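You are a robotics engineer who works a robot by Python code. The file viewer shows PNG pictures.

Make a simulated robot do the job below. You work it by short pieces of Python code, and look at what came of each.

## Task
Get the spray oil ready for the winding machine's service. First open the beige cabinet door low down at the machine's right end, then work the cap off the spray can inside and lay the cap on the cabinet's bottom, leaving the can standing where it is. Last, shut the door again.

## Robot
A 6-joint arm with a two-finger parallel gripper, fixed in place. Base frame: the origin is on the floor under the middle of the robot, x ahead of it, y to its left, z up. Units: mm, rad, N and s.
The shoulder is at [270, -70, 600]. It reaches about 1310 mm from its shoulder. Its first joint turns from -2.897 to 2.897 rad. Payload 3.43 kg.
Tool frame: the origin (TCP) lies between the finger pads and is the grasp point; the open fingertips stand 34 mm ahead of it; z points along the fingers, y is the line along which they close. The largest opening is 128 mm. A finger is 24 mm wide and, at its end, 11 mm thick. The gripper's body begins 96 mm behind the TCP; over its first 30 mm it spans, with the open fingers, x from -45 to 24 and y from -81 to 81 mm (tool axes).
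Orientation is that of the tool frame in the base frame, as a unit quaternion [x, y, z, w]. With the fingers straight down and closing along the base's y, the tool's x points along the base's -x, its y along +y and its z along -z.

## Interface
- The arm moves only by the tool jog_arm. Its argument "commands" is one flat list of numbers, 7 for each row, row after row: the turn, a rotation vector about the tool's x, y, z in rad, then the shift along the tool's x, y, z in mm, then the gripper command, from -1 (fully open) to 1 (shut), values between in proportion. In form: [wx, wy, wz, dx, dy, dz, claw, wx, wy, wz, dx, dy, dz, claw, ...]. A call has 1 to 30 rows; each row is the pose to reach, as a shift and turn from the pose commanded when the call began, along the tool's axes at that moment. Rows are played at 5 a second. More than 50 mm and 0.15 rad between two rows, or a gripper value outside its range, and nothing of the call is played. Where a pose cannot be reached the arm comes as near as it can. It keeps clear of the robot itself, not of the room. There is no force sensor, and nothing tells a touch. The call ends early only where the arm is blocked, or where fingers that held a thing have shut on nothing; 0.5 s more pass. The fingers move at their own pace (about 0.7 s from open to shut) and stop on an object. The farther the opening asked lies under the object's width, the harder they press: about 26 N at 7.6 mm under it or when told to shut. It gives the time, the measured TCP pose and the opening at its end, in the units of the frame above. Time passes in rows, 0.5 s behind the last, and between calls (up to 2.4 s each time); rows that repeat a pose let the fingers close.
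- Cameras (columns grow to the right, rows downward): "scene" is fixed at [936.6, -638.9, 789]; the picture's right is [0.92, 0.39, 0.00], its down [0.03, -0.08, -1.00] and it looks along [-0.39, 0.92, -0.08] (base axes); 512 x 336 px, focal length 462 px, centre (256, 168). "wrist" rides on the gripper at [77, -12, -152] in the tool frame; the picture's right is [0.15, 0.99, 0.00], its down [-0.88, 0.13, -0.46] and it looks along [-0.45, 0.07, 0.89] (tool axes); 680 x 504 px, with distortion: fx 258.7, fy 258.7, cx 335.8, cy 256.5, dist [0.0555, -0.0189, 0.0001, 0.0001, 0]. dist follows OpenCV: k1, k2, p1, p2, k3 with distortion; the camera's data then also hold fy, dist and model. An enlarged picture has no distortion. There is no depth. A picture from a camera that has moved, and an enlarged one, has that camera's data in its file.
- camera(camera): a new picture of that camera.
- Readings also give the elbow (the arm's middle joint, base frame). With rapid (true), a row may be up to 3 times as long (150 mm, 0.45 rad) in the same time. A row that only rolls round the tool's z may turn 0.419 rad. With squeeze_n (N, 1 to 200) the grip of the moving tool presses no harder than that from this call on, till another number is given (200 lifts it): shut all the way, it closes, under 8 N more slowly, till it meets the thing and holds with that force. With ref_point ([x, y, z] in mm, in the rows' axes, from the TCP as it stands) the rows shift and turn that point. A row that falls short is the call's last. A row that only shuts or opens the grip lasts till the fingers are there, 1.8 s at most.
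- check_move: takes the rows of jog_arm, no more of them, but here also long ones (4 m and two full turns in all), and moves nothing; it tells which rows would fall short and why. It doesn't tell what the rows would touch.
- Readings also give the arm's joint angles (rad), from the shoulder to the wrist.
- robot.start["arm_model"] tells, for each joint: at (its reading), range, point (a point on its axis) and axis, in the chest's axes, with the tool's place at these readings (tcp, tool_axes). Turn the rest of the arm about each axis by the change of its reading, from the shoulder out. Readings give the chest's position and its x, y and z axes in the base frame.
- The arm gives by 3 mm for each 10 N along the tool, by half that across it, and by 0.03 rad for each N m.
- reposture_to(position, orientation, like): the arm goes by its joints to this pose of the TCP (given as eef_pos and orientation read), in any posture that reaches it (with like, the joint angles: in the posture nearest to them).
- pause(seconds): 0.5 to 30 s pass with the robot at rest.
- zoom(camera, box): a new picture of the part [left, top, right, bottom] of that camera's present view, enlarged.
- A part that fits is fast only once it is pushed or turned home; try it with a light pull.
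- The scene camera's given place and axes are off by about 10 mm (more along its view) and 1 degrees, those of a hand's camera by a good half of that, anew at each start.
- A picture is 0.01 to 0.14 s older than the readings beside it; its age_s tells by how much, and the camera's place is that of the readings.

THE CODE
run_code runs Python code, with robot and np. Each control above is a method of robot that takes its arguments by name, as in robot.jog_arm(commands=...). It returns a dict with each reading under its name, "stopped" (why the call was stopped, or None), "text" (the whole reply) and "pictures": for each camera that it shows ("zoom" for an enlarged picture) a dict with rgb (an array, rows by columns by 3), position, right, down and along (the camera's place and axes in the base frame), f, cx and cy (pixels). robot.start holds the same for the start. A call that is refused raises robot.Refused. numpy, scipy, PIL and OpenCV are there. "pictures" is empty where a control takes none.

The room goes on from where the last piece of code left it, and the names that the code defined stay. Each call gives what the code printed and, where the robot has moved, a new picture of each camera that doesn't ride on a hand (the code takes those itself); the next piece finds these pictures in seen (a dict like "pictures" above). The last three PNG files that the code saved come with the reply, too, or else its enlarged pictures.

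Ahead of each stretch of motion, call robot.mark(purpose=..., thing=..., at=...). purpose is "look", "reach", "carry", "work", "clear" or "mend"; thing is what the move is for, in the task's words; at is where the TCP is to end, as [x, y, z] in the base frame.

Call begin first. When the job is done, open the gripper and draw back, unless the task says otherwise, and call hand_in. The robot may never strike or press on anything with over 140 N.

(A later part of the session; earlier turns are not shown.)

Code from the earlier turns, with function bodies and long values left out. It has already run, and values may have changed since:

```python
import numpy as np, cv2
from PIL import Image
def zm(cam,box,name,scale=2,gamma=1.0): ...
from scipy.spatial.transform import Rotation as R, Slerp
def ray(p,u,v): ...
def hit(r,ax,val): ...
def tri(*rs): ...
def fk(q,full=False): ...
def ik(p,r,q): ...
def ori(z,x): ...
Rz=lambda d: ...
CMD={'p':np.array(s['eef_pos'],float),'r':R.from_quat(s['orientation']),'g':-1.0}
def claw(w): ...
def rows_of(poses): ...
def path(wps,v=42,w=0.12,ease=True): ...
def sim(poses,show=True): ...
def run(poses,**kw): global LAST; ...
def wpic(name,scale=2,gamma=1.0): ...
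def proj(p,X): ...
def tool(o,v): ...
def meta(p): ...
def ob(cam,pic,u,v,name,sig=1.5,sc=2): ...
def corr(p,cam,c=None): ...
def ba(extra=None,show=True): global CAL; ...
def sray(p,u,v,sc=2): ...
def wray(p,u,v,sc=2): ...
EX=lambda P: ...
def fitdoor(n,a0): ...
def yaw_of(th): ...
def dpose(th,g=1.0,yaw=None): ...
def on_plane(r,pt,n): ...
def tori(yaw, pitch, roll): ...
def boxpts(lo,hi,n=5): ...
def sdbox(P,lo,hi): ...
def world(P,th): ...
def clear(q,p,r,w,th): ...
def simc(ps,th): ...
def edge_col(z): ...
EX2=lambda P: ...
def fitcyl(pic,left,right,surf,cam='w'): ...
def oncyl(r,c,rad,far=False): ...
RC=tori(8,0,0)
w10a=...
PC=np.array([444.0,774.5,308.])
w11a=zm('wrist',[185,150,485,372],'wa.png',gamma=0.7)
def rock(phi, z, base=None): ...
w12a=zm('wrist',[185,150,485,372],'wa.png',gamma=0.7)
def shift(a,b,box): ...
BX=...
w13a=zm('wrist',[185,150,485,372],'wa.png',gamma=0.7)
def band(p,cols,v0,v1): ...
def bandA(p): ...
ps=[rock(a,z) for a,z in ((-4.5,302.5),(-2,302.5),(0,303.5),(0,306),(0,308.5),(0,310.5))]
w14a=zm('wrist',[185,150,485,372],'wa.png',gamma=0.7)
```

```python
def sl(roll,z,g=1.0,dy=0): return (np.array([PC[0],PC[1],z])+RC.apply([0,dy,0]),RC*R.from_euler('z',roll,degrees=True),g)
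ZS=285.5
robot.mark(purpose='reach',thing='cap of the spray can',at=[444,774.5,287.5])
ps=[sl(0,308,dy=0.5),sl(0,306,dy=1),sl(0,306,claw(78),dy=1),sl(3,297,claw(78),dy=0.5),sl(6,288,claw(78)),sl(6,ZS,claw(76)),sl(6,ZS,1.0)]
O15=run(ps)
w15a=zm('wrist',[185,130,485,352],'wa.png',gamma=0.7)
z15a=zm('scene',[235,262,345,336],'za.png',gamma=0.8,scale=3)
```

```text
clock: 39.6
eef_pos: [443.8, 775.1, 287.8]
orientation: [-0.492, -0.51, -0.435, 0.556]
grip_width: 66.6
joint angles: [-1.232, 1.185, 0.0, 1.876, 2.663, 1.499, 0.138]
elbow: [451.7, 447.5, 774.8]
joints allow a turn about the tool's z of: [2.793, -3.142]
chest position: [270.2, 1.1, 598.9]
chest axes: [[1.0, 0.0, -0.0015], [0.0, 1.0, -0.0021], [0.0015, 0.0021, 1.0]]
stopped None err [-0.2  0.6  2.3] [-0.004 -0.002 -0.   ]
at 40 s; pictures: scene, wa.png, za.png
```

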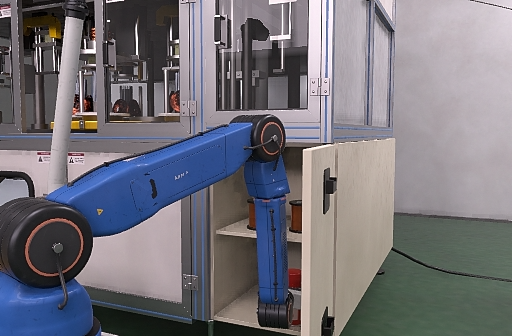

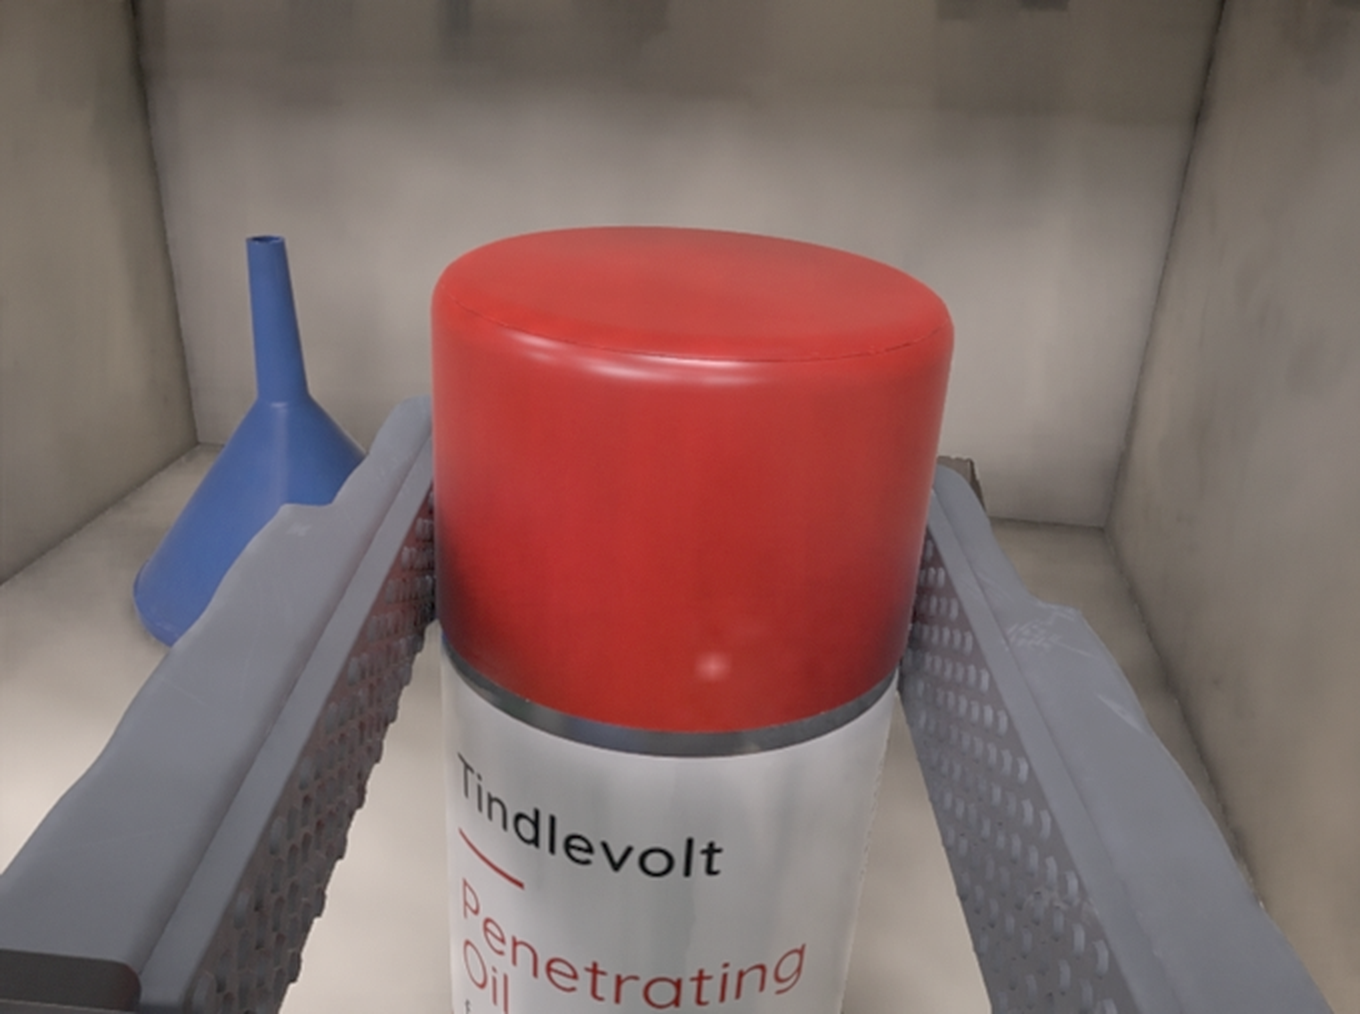

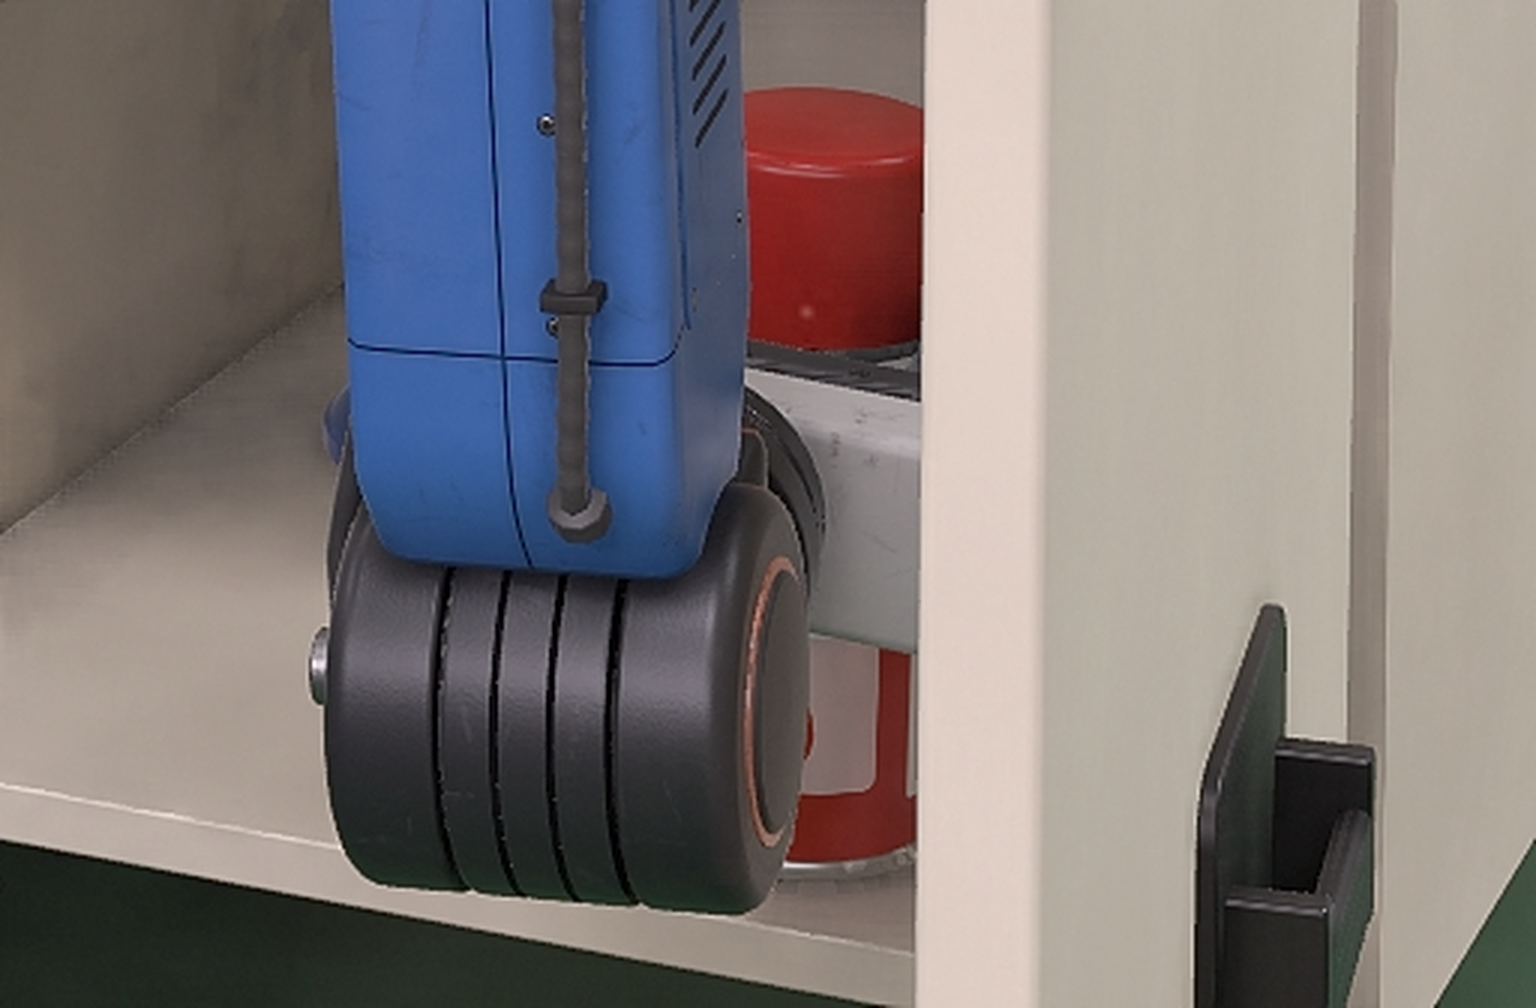

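```python
robot.mark(purpose='work',thing='cap of the spray can',at=[444,774.5,286])
ps=[sl(a,ZS+dz) for dz,a in ((-1,7.2),(-2,8.4),(-3,9.6),(-4,10.8),(-4.5,12),(-4.5,13.2))]
O16=run(ps)
w16a=zm('wrist',[185,130,485,352],'wa.png',gamma=0.7)
z16a=zm('scene',[235,262,345,336],'za.png',gamma=0.8,scale=3)
```

```text
clock: 41.8
eef_pos: [444.3, 775.9, 285.8]
orientation: [-0.512, -0.484, -0.414, 0.577]
grip_width: 66.4
joint angles: [-1.232, 1.192, 0.0, 1.869, 2.665, 1.508, 0.229]
elbow: [454.2, 447.5, 770.5]
joints allow a turn about the tool's z of: [2.618, -3.142]
chest position: [270.1, 0.7, 599.0]
chest axes: [[1.0, -0.0001, -0.0013], [0.0001, 1.0, -0.0016], [0.0013, 0.0016, 1.0]]
stopped None err [0.3 1.4 4.8] [ 0.013 -0.038 -0.005]
at 42 s; pictures: scene, wa.png, za.png
```

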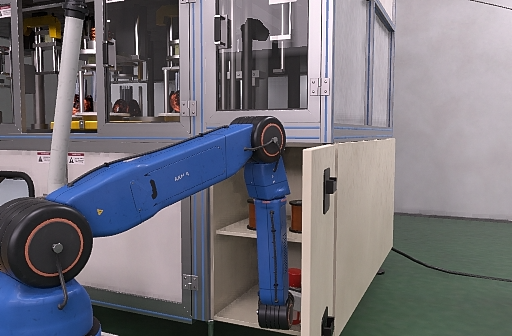

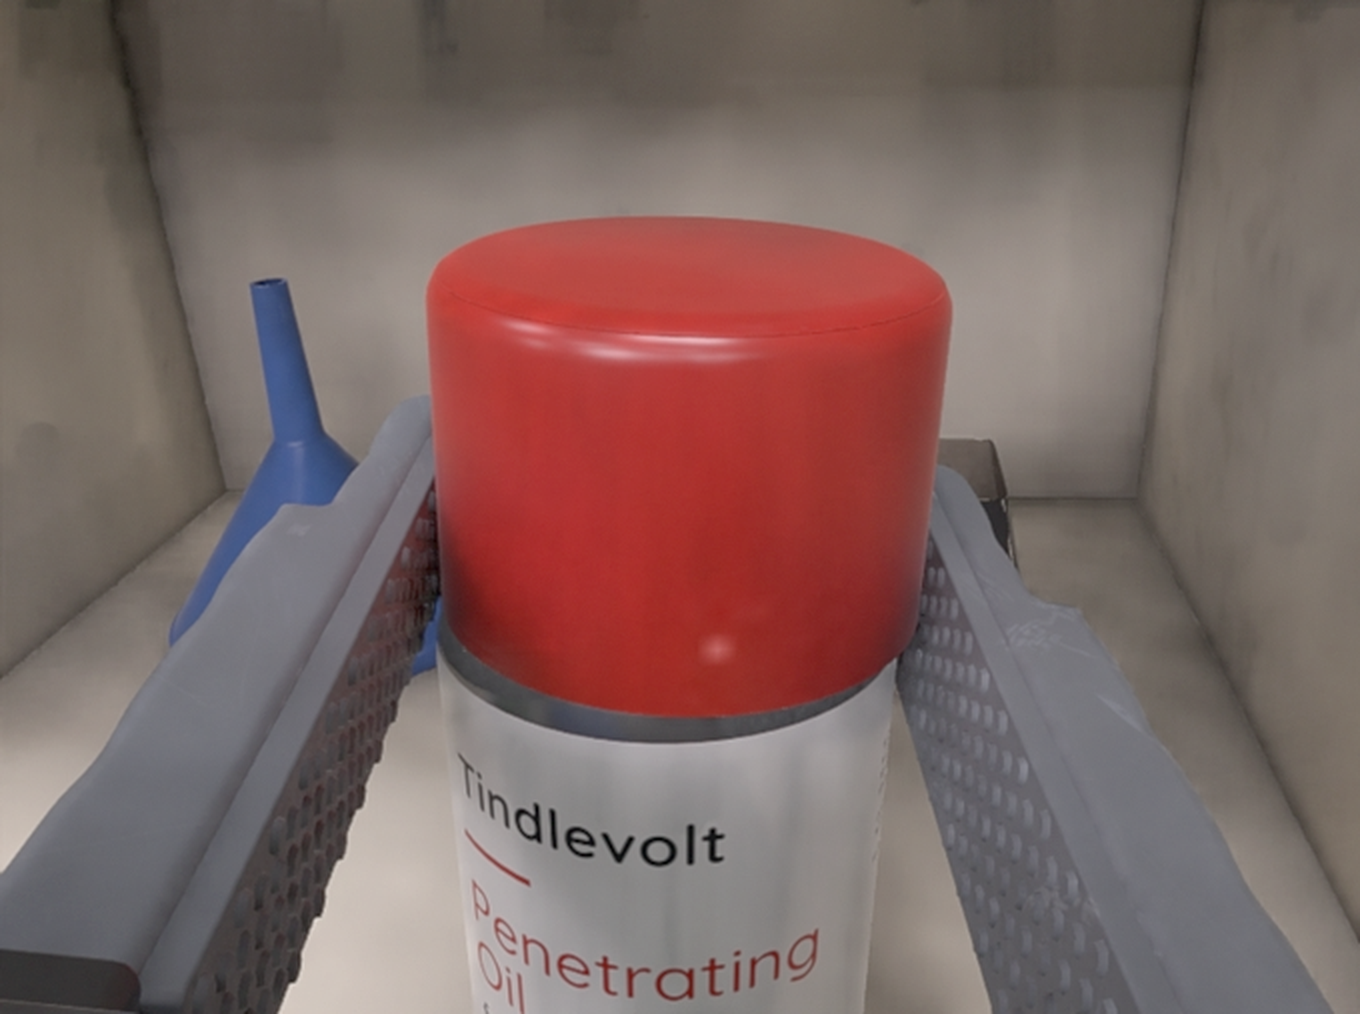

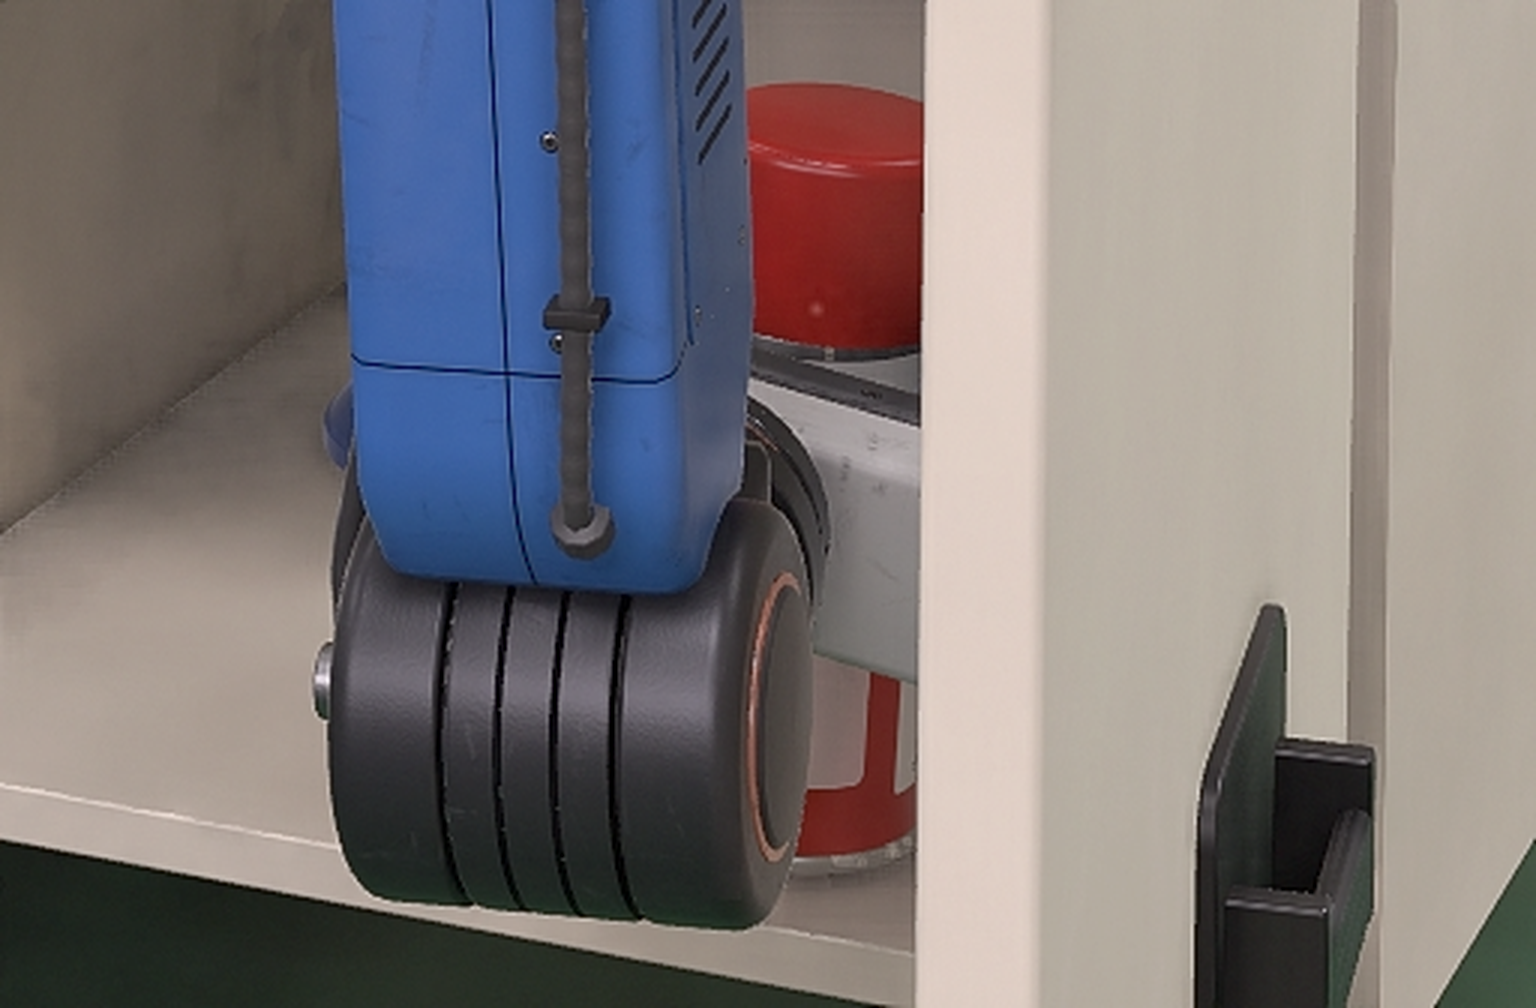

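```python
w16b=zm('wrist',[270,240,395,333],'wb.png',gamma=0.55)
im=np.concatenate([x['rgb'][270:420,200:480] for x in (w15a,w16a)],axis=0)
Image.fromarray((255*(im/255.)**0.55).astype(np.uint8)).resize((280*4,300*4),Image.LANCZOS).save('cmp.png')
```

```text
at 42 s; pictures: wb.png, cmp.png
```

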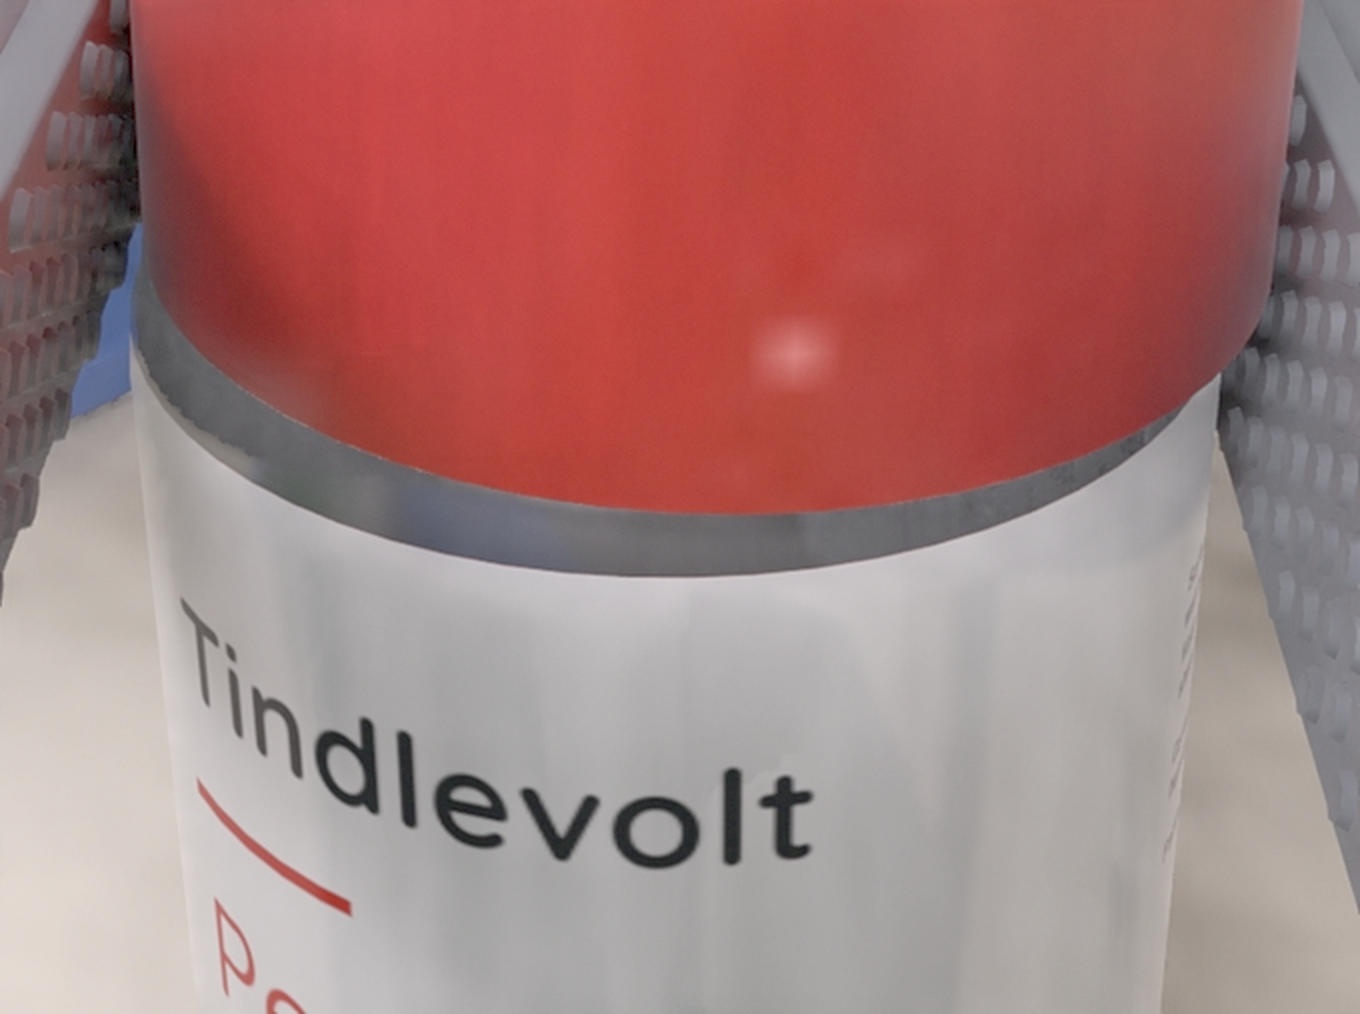

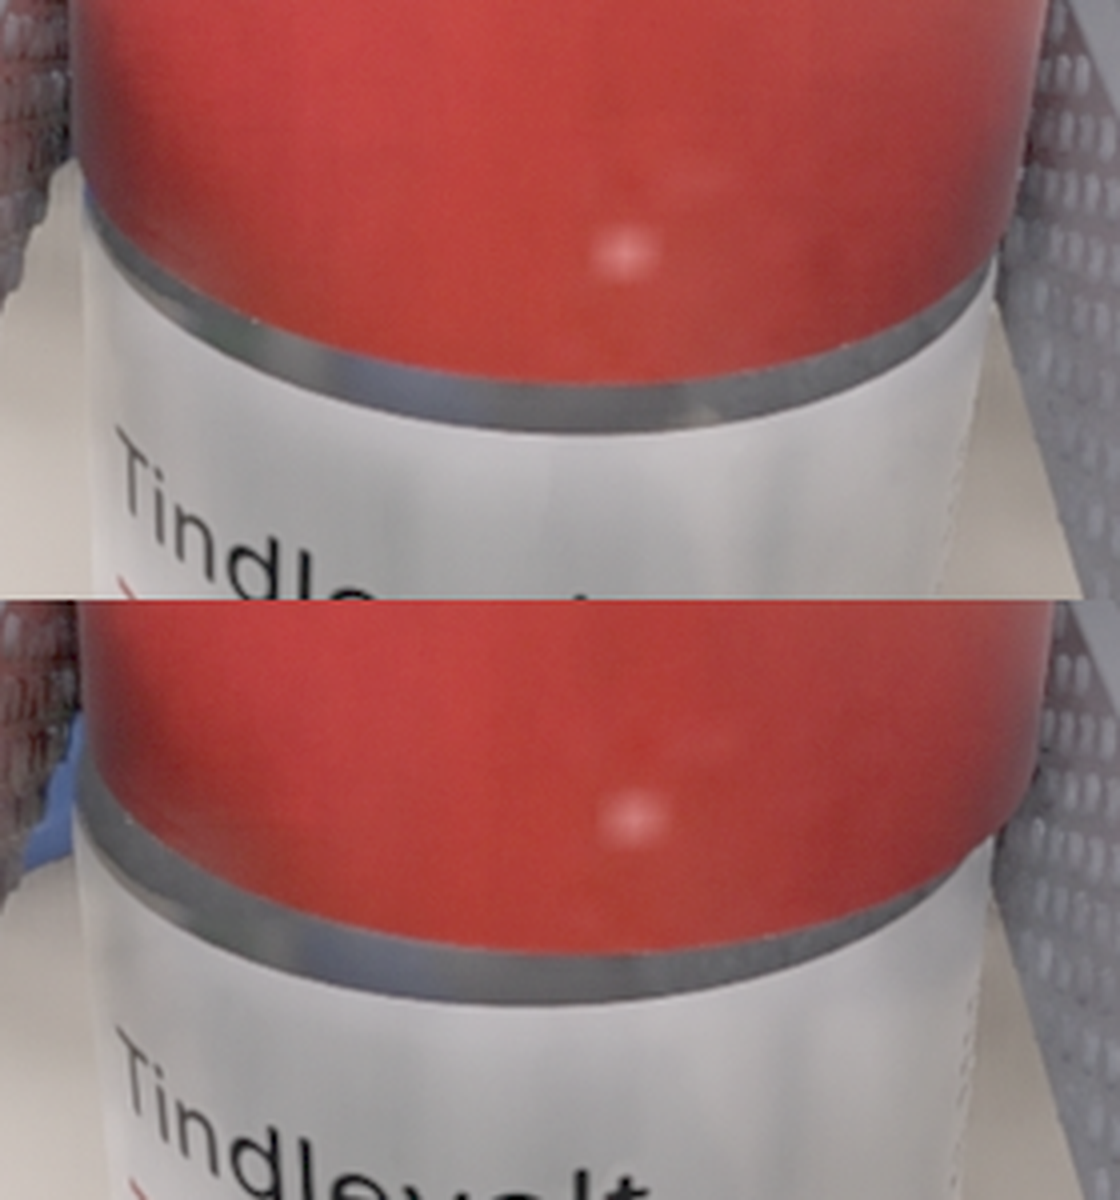

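```python
robot.mark(purpose='reach',thing='cap of the spray can',at=[443,774.5,311])
ps=[sl(13.2,ZS-4.5,claw(90)),sl(8,291,claw(90),dy=-0.5),sl(3,303,claw(88),dy=-1),sl(0,309,claw(84),dy=-1)]
O17=run(ps)
w17a=zm('wrist',[185,150,485,372],'wa.png',gamma=0.7)
z17a=zm('scene',[235,262,345,336],'za.png',gamma=0.8,scale=3)
```

```text
clock: 43.6
eef_pos: [444.2, 775.0, 309.7]
orientation: [0.465, 0.534, 0.465, -0.532]
grip_width: 84.5
joint angles: [-1.236, 1.147, 0.0, 1.902, 2.669, 1.487, 0.04]
elbow: [448.1, 441.2, 797.3]
joints allow a turn about the tool's z of: [2.967, -2.967]
chest position: [270.2, 1.1, 598.9]
chest axes: [[1.0, 0.0, -0.0015], [0.0, 1.0, -0.0022], [0.0015, 0.0022, 1.0]]
stopped None err [1.19  0.639 0.7  ] [-0.002 -0.002 -0.004]
at 44 s; pictures: scene, wa.png, za.png
```

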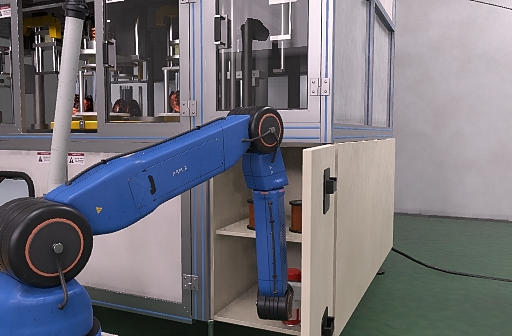

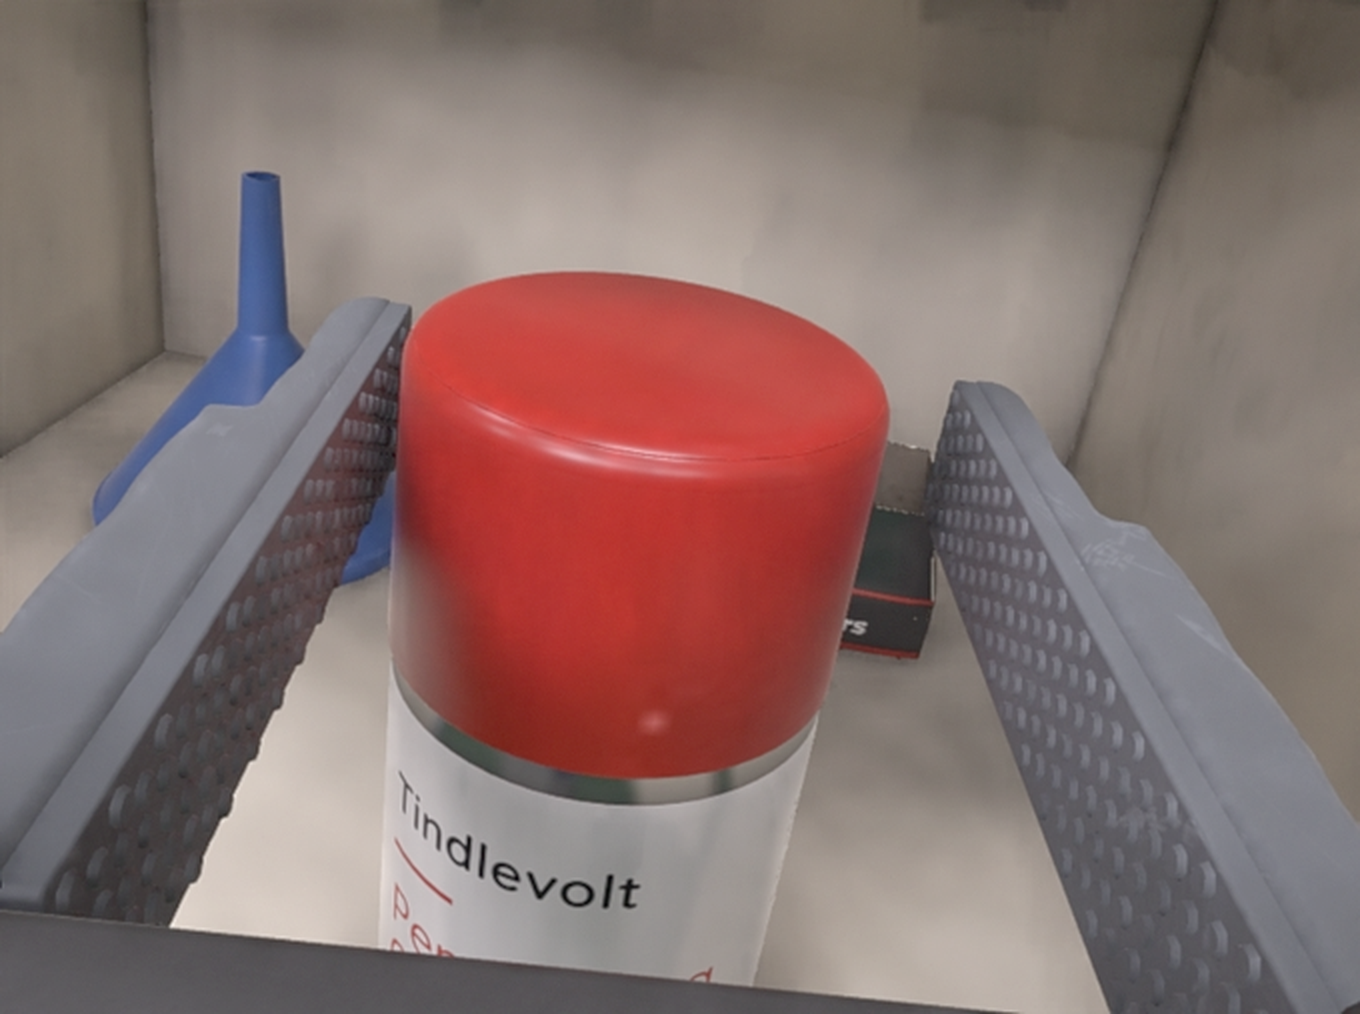

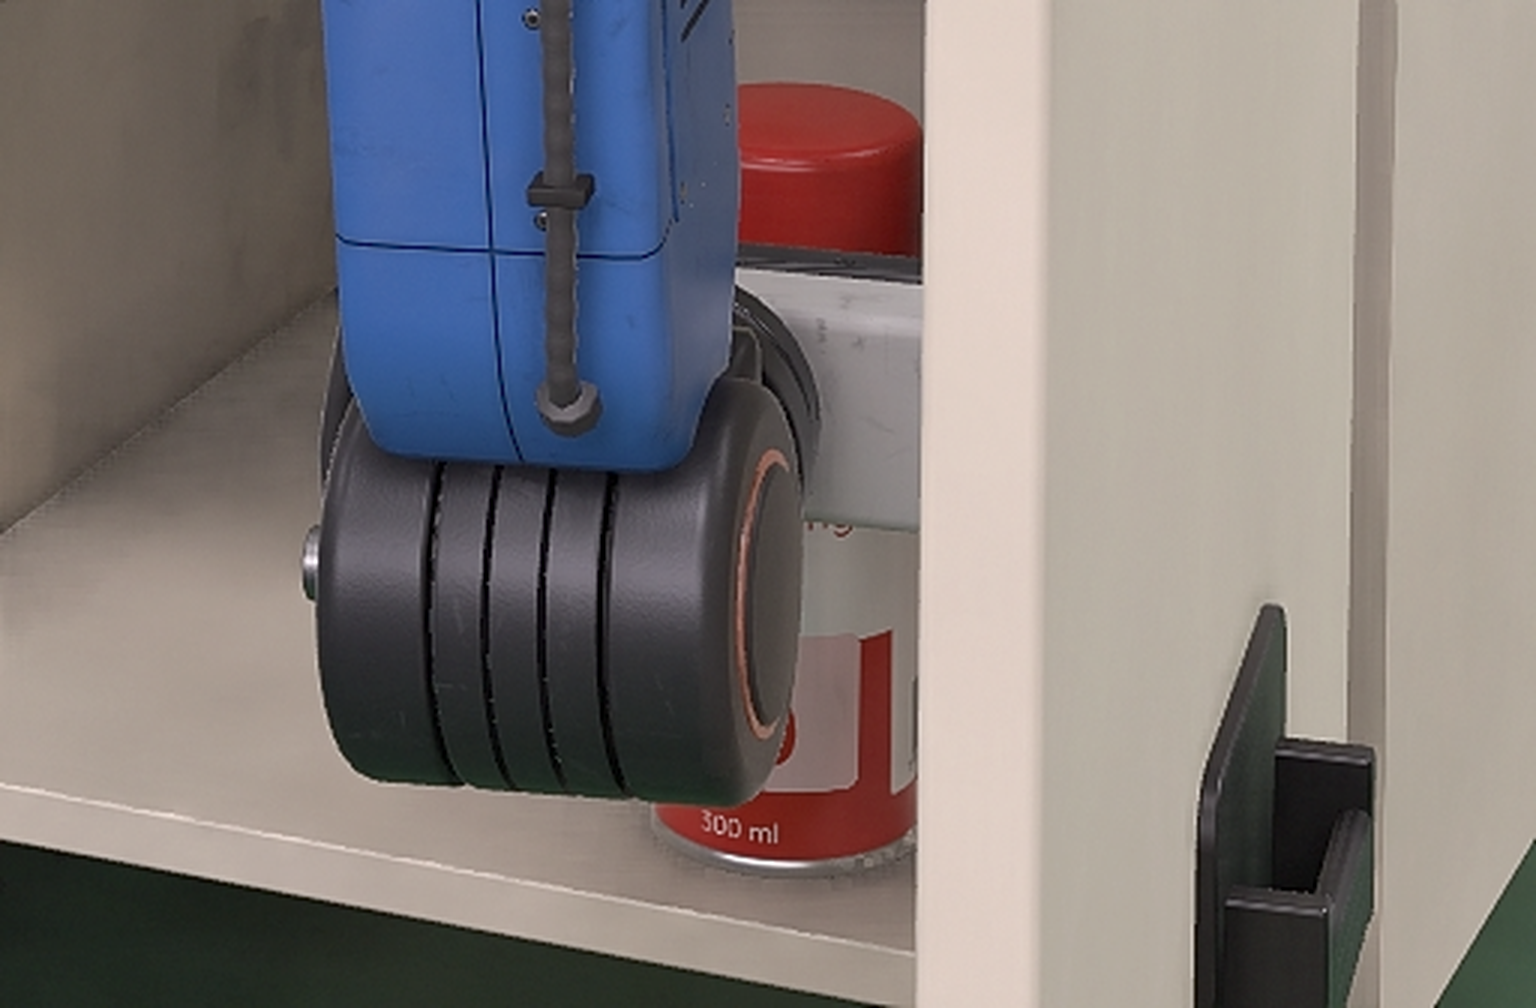

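```python
robot.mark(purpose='work',thing='cap of the spray can',at=[437.5,773.5,322])
ps=[sl(0,309.5,claw(76),dy=-6.7),sl(0,309.5,1.0,dy=-6.7)]+[sl(0,z,dy=-6.7) for z in (311.5,315,320)]
O18=run(ps)
w18a=zm('wrist',[185,150,485,372],'wa.png',gamma=0.7)
z18a=zm('scene',[235,252,345,336],'za.png',gamma=0.8,scale=3)
```

```text
clock: 45.3
eef_pos: [439.1, 773.9, 322.3]
orientation: [0.465, 0.535, 0.462, -0.533]
grip_width: 64.4
joint angles: [-1.239, 1.122, 0.0, 1.92, 2.665, 1.48, 0.047]
elbow: [446.8, 436.5, 808.0]
joints allow a turn about the tool's z of: [2.967, -2.967]
chest position: [270.2, 1.1, 598.9]
chest axes: [[1.0, 0.0, -0.0015], [0.0, 1.0, -0.0022], [0.0015, 0.0022, 1.0]]
stopped None err [1.735 0.332 2.3  ] [-0.005  0.001  0.001]
at 45 s; pictures: scene, wa.png, za.png
```

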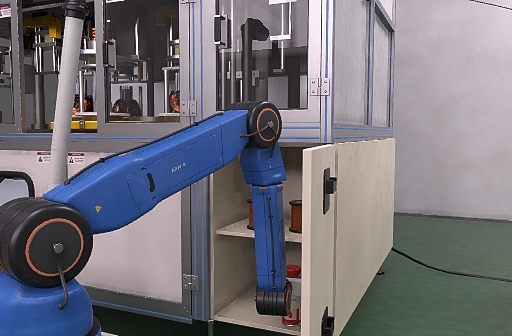

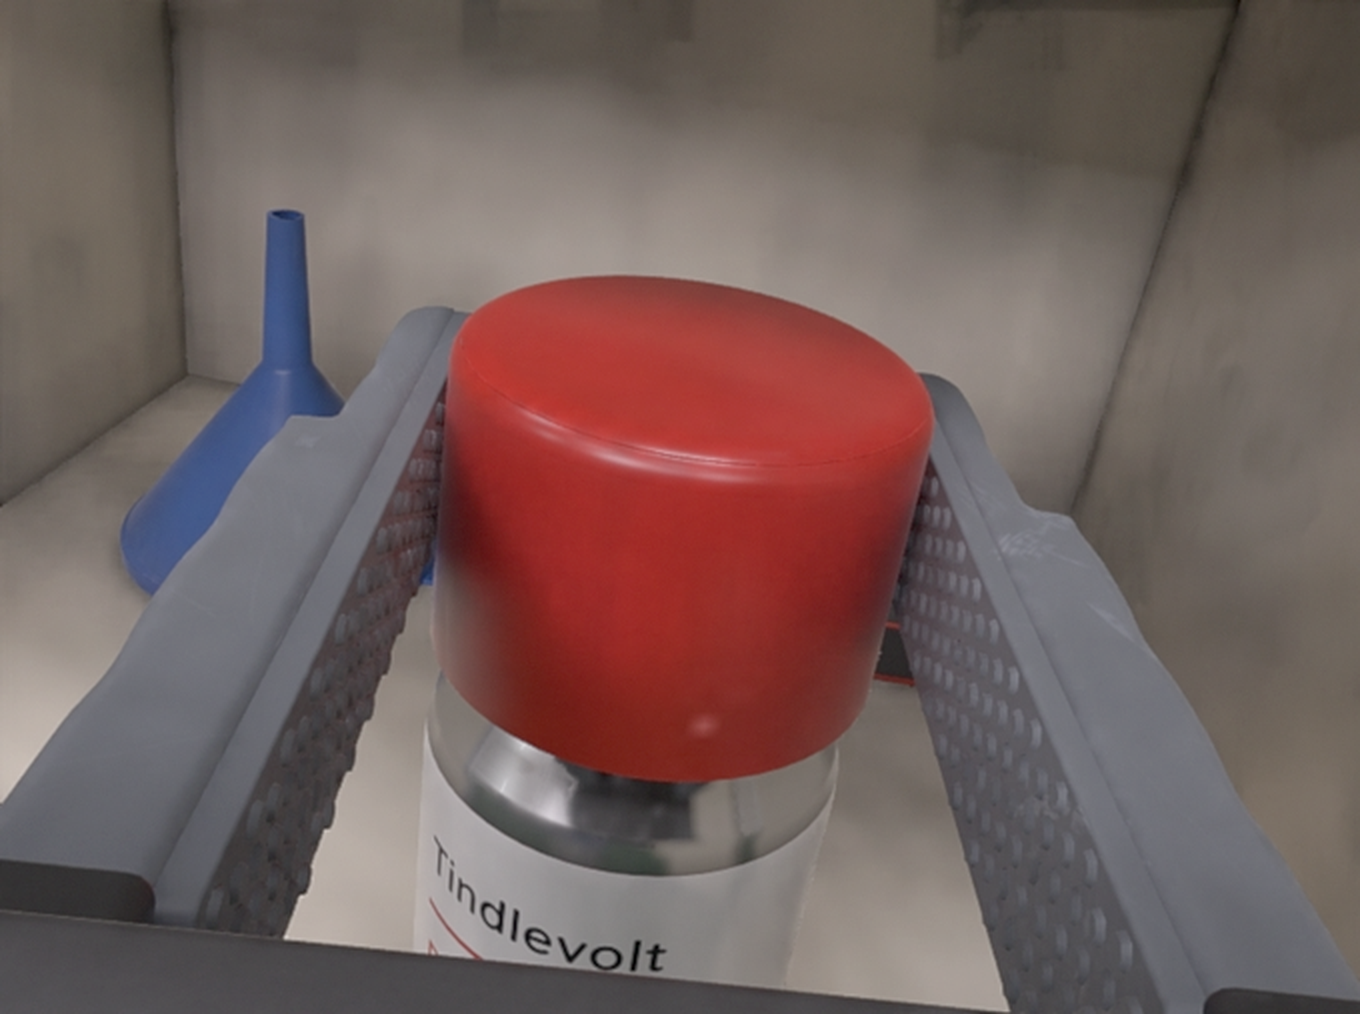

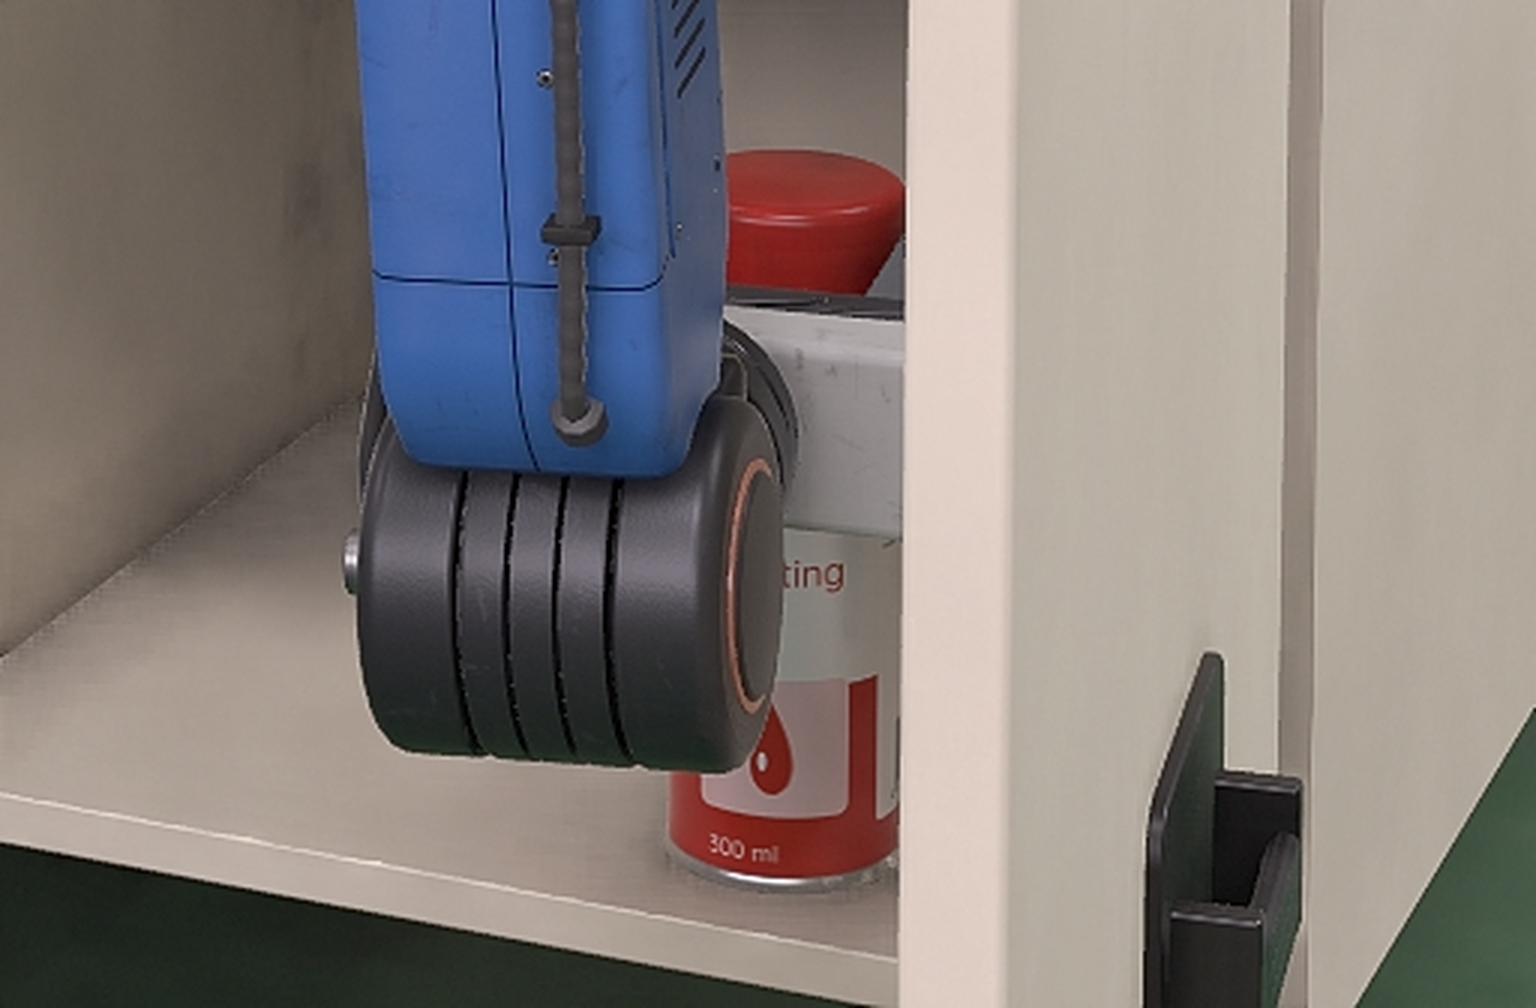

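```python
pc=CMD['p'].copy();RP=tori(12,0,0)
ps=[(np.r_[pc[:2],z],RC,1.0) for z in (332,348,360)]+[(np.array([pc[0]-3,pc[1],364]),RC,1.0)]
sv=dict(CMD);CMD.update(p=ps[-1][0],r=ps[-1][1])
ps+=path([([375,775,360],tori(10,0,0),1.0),([326,777,315],RP,1.0),([318,778,250],RP,1.0),([318,778,192],RP,1.0)],v=32)
CMD.update(sv)
ps+=[(np.array([318,778,z]),RP,1.0) for z in (183,178.5)]
simc(ps,99.5)
c=robot.check_move(commands=rows_of(ps))['text'];print(c)
if 'every row' in c:
    robot.mark(purpose='carry',thing='cap of the spray can',at=[318,778,180.5])
    O19=run(ps)
    W19=wpic('w1.png')
    w19a=zm('wrist',[185,150,485,372],'wa.png',gamma=0.7)
    z19a=zm('scene',[215,252,335,336],'za.png',gamma=0.8,scale=3)
```

```text
[437. 774. 332.] [-1.24  1.11  1.92  2.67  1.48  0.05]  fing:92sh body:46do cam:85sh wrist:56do fore:56do upper:96do
[437. 774. 348.] [-1.24  1.09  1.94  2.67  1.47  0.05]  fing:76sh body:46do cam:85sh wrist:56do fore:56do upper:104do
[437. 774. 360.] [-1.24  1.07  1.95  2.67  1.46  0.06]  fing:64sh body:46do cam:85sh wrist:56do fore:56do upper:110do
[434. 774. 364.] [-1.25  1.06  1.95  2.68  1.46  0.06]  fing:60sh body:49do cam:85sh wrist:59do fore:59do upper:114do
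[417. 774. 364.] [-1.27  1.06  1.96  2.69  1.46  0.05]  fing:60sh body:61sh cam:85sh wrist:73do fore:74do upper:124do
[386. 775. 361.] [-1.31  1.06  1.97  2.71  1.47  0.04]  fing:62sh body:60sh cam:83sh wrist:100do fore:100do upper:142do
[358. 776. 353.] [-1.35  1.07  1.98  2.74  1.48  0.04]  fing:70sh body:65sh cam:81sh wrist:123do fore:123do upper:155do
[333. 777. 329.] [-1.39  1.11  1.96  2.75  1.51  0.03]  fing:94sh body:84sh cam:79sh wrist:138sh fore:122to upper:146to
[323. 777. 302.] [-1.4   1.16  1.93  2.76  1.53  0.02]  fing:120le body:76bo cam:83sh wrist:142bo fore:123to upper:135to
[319. 778. 271.] [-1.41  1.22  1.9   2.77  1.54  0.01]  fing:96bo body:60bo cam:98sh wrist:123bo fore:125to upper:125to
[318. 778. 239.] [-1.41  1.27  1.86  2.77  1.56  0.  ]  fing:64bo body:36bo cam:118bo wrist:107bo fore:125bo upper:118to
[318. 778. 208.] [-1.41  1.33  1.82  2.77  1.57  0.  ]  fing:33bo body:17bo cam:93bo wrist:97bo fore:116bo upper:116to
[318. 778. 192.] [-1.41  1.35  1.79  2.77  1.58 -0.  ]  fing:18bo body:17bo cam:82bo wrist:93bo fore:112bo upper:117to
[318 778 183] [-1.41  1.37  1.78  2.77  1.58 -0.  ]  fing:9bo body:17bo cam:76bo wrist:92bo fore:111bo upper:119to
[318. 778. 178.] [-1.41  1.38  1.77  2.77  1.58 -0.  ]  fing:4bo body:17bo cam:73bo wrist:91bo fore:111bo upper:120to
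every row is in reach
clock: 48.6
eef_pos: [316.6, 780.6, 180.9]
orientation: [0.447, 0.549, 0.444, -0.549]
grip_width: 64.4
joint angles: [-1.408, 1.367, 0.0, 1.782, 2.772, 1.576, -0.002]
elbow: [361.9, 490.5, 672.2]
joints allow a turn about the tool's z of: [2.967, -2.967]
chest position: [270.1, 1.2, 598.9]
chest axes: [[1.0, 0.0, -0.0013], [0.0, 1.0, -0.0024], [0.0013, 0.0024, 1.0]]
stopped None err [-1.4  2.6  2.4] [-0.003  0.003 -0.002]
at 49 s; pictures: scene, w1.png, wa.png, za.png
```

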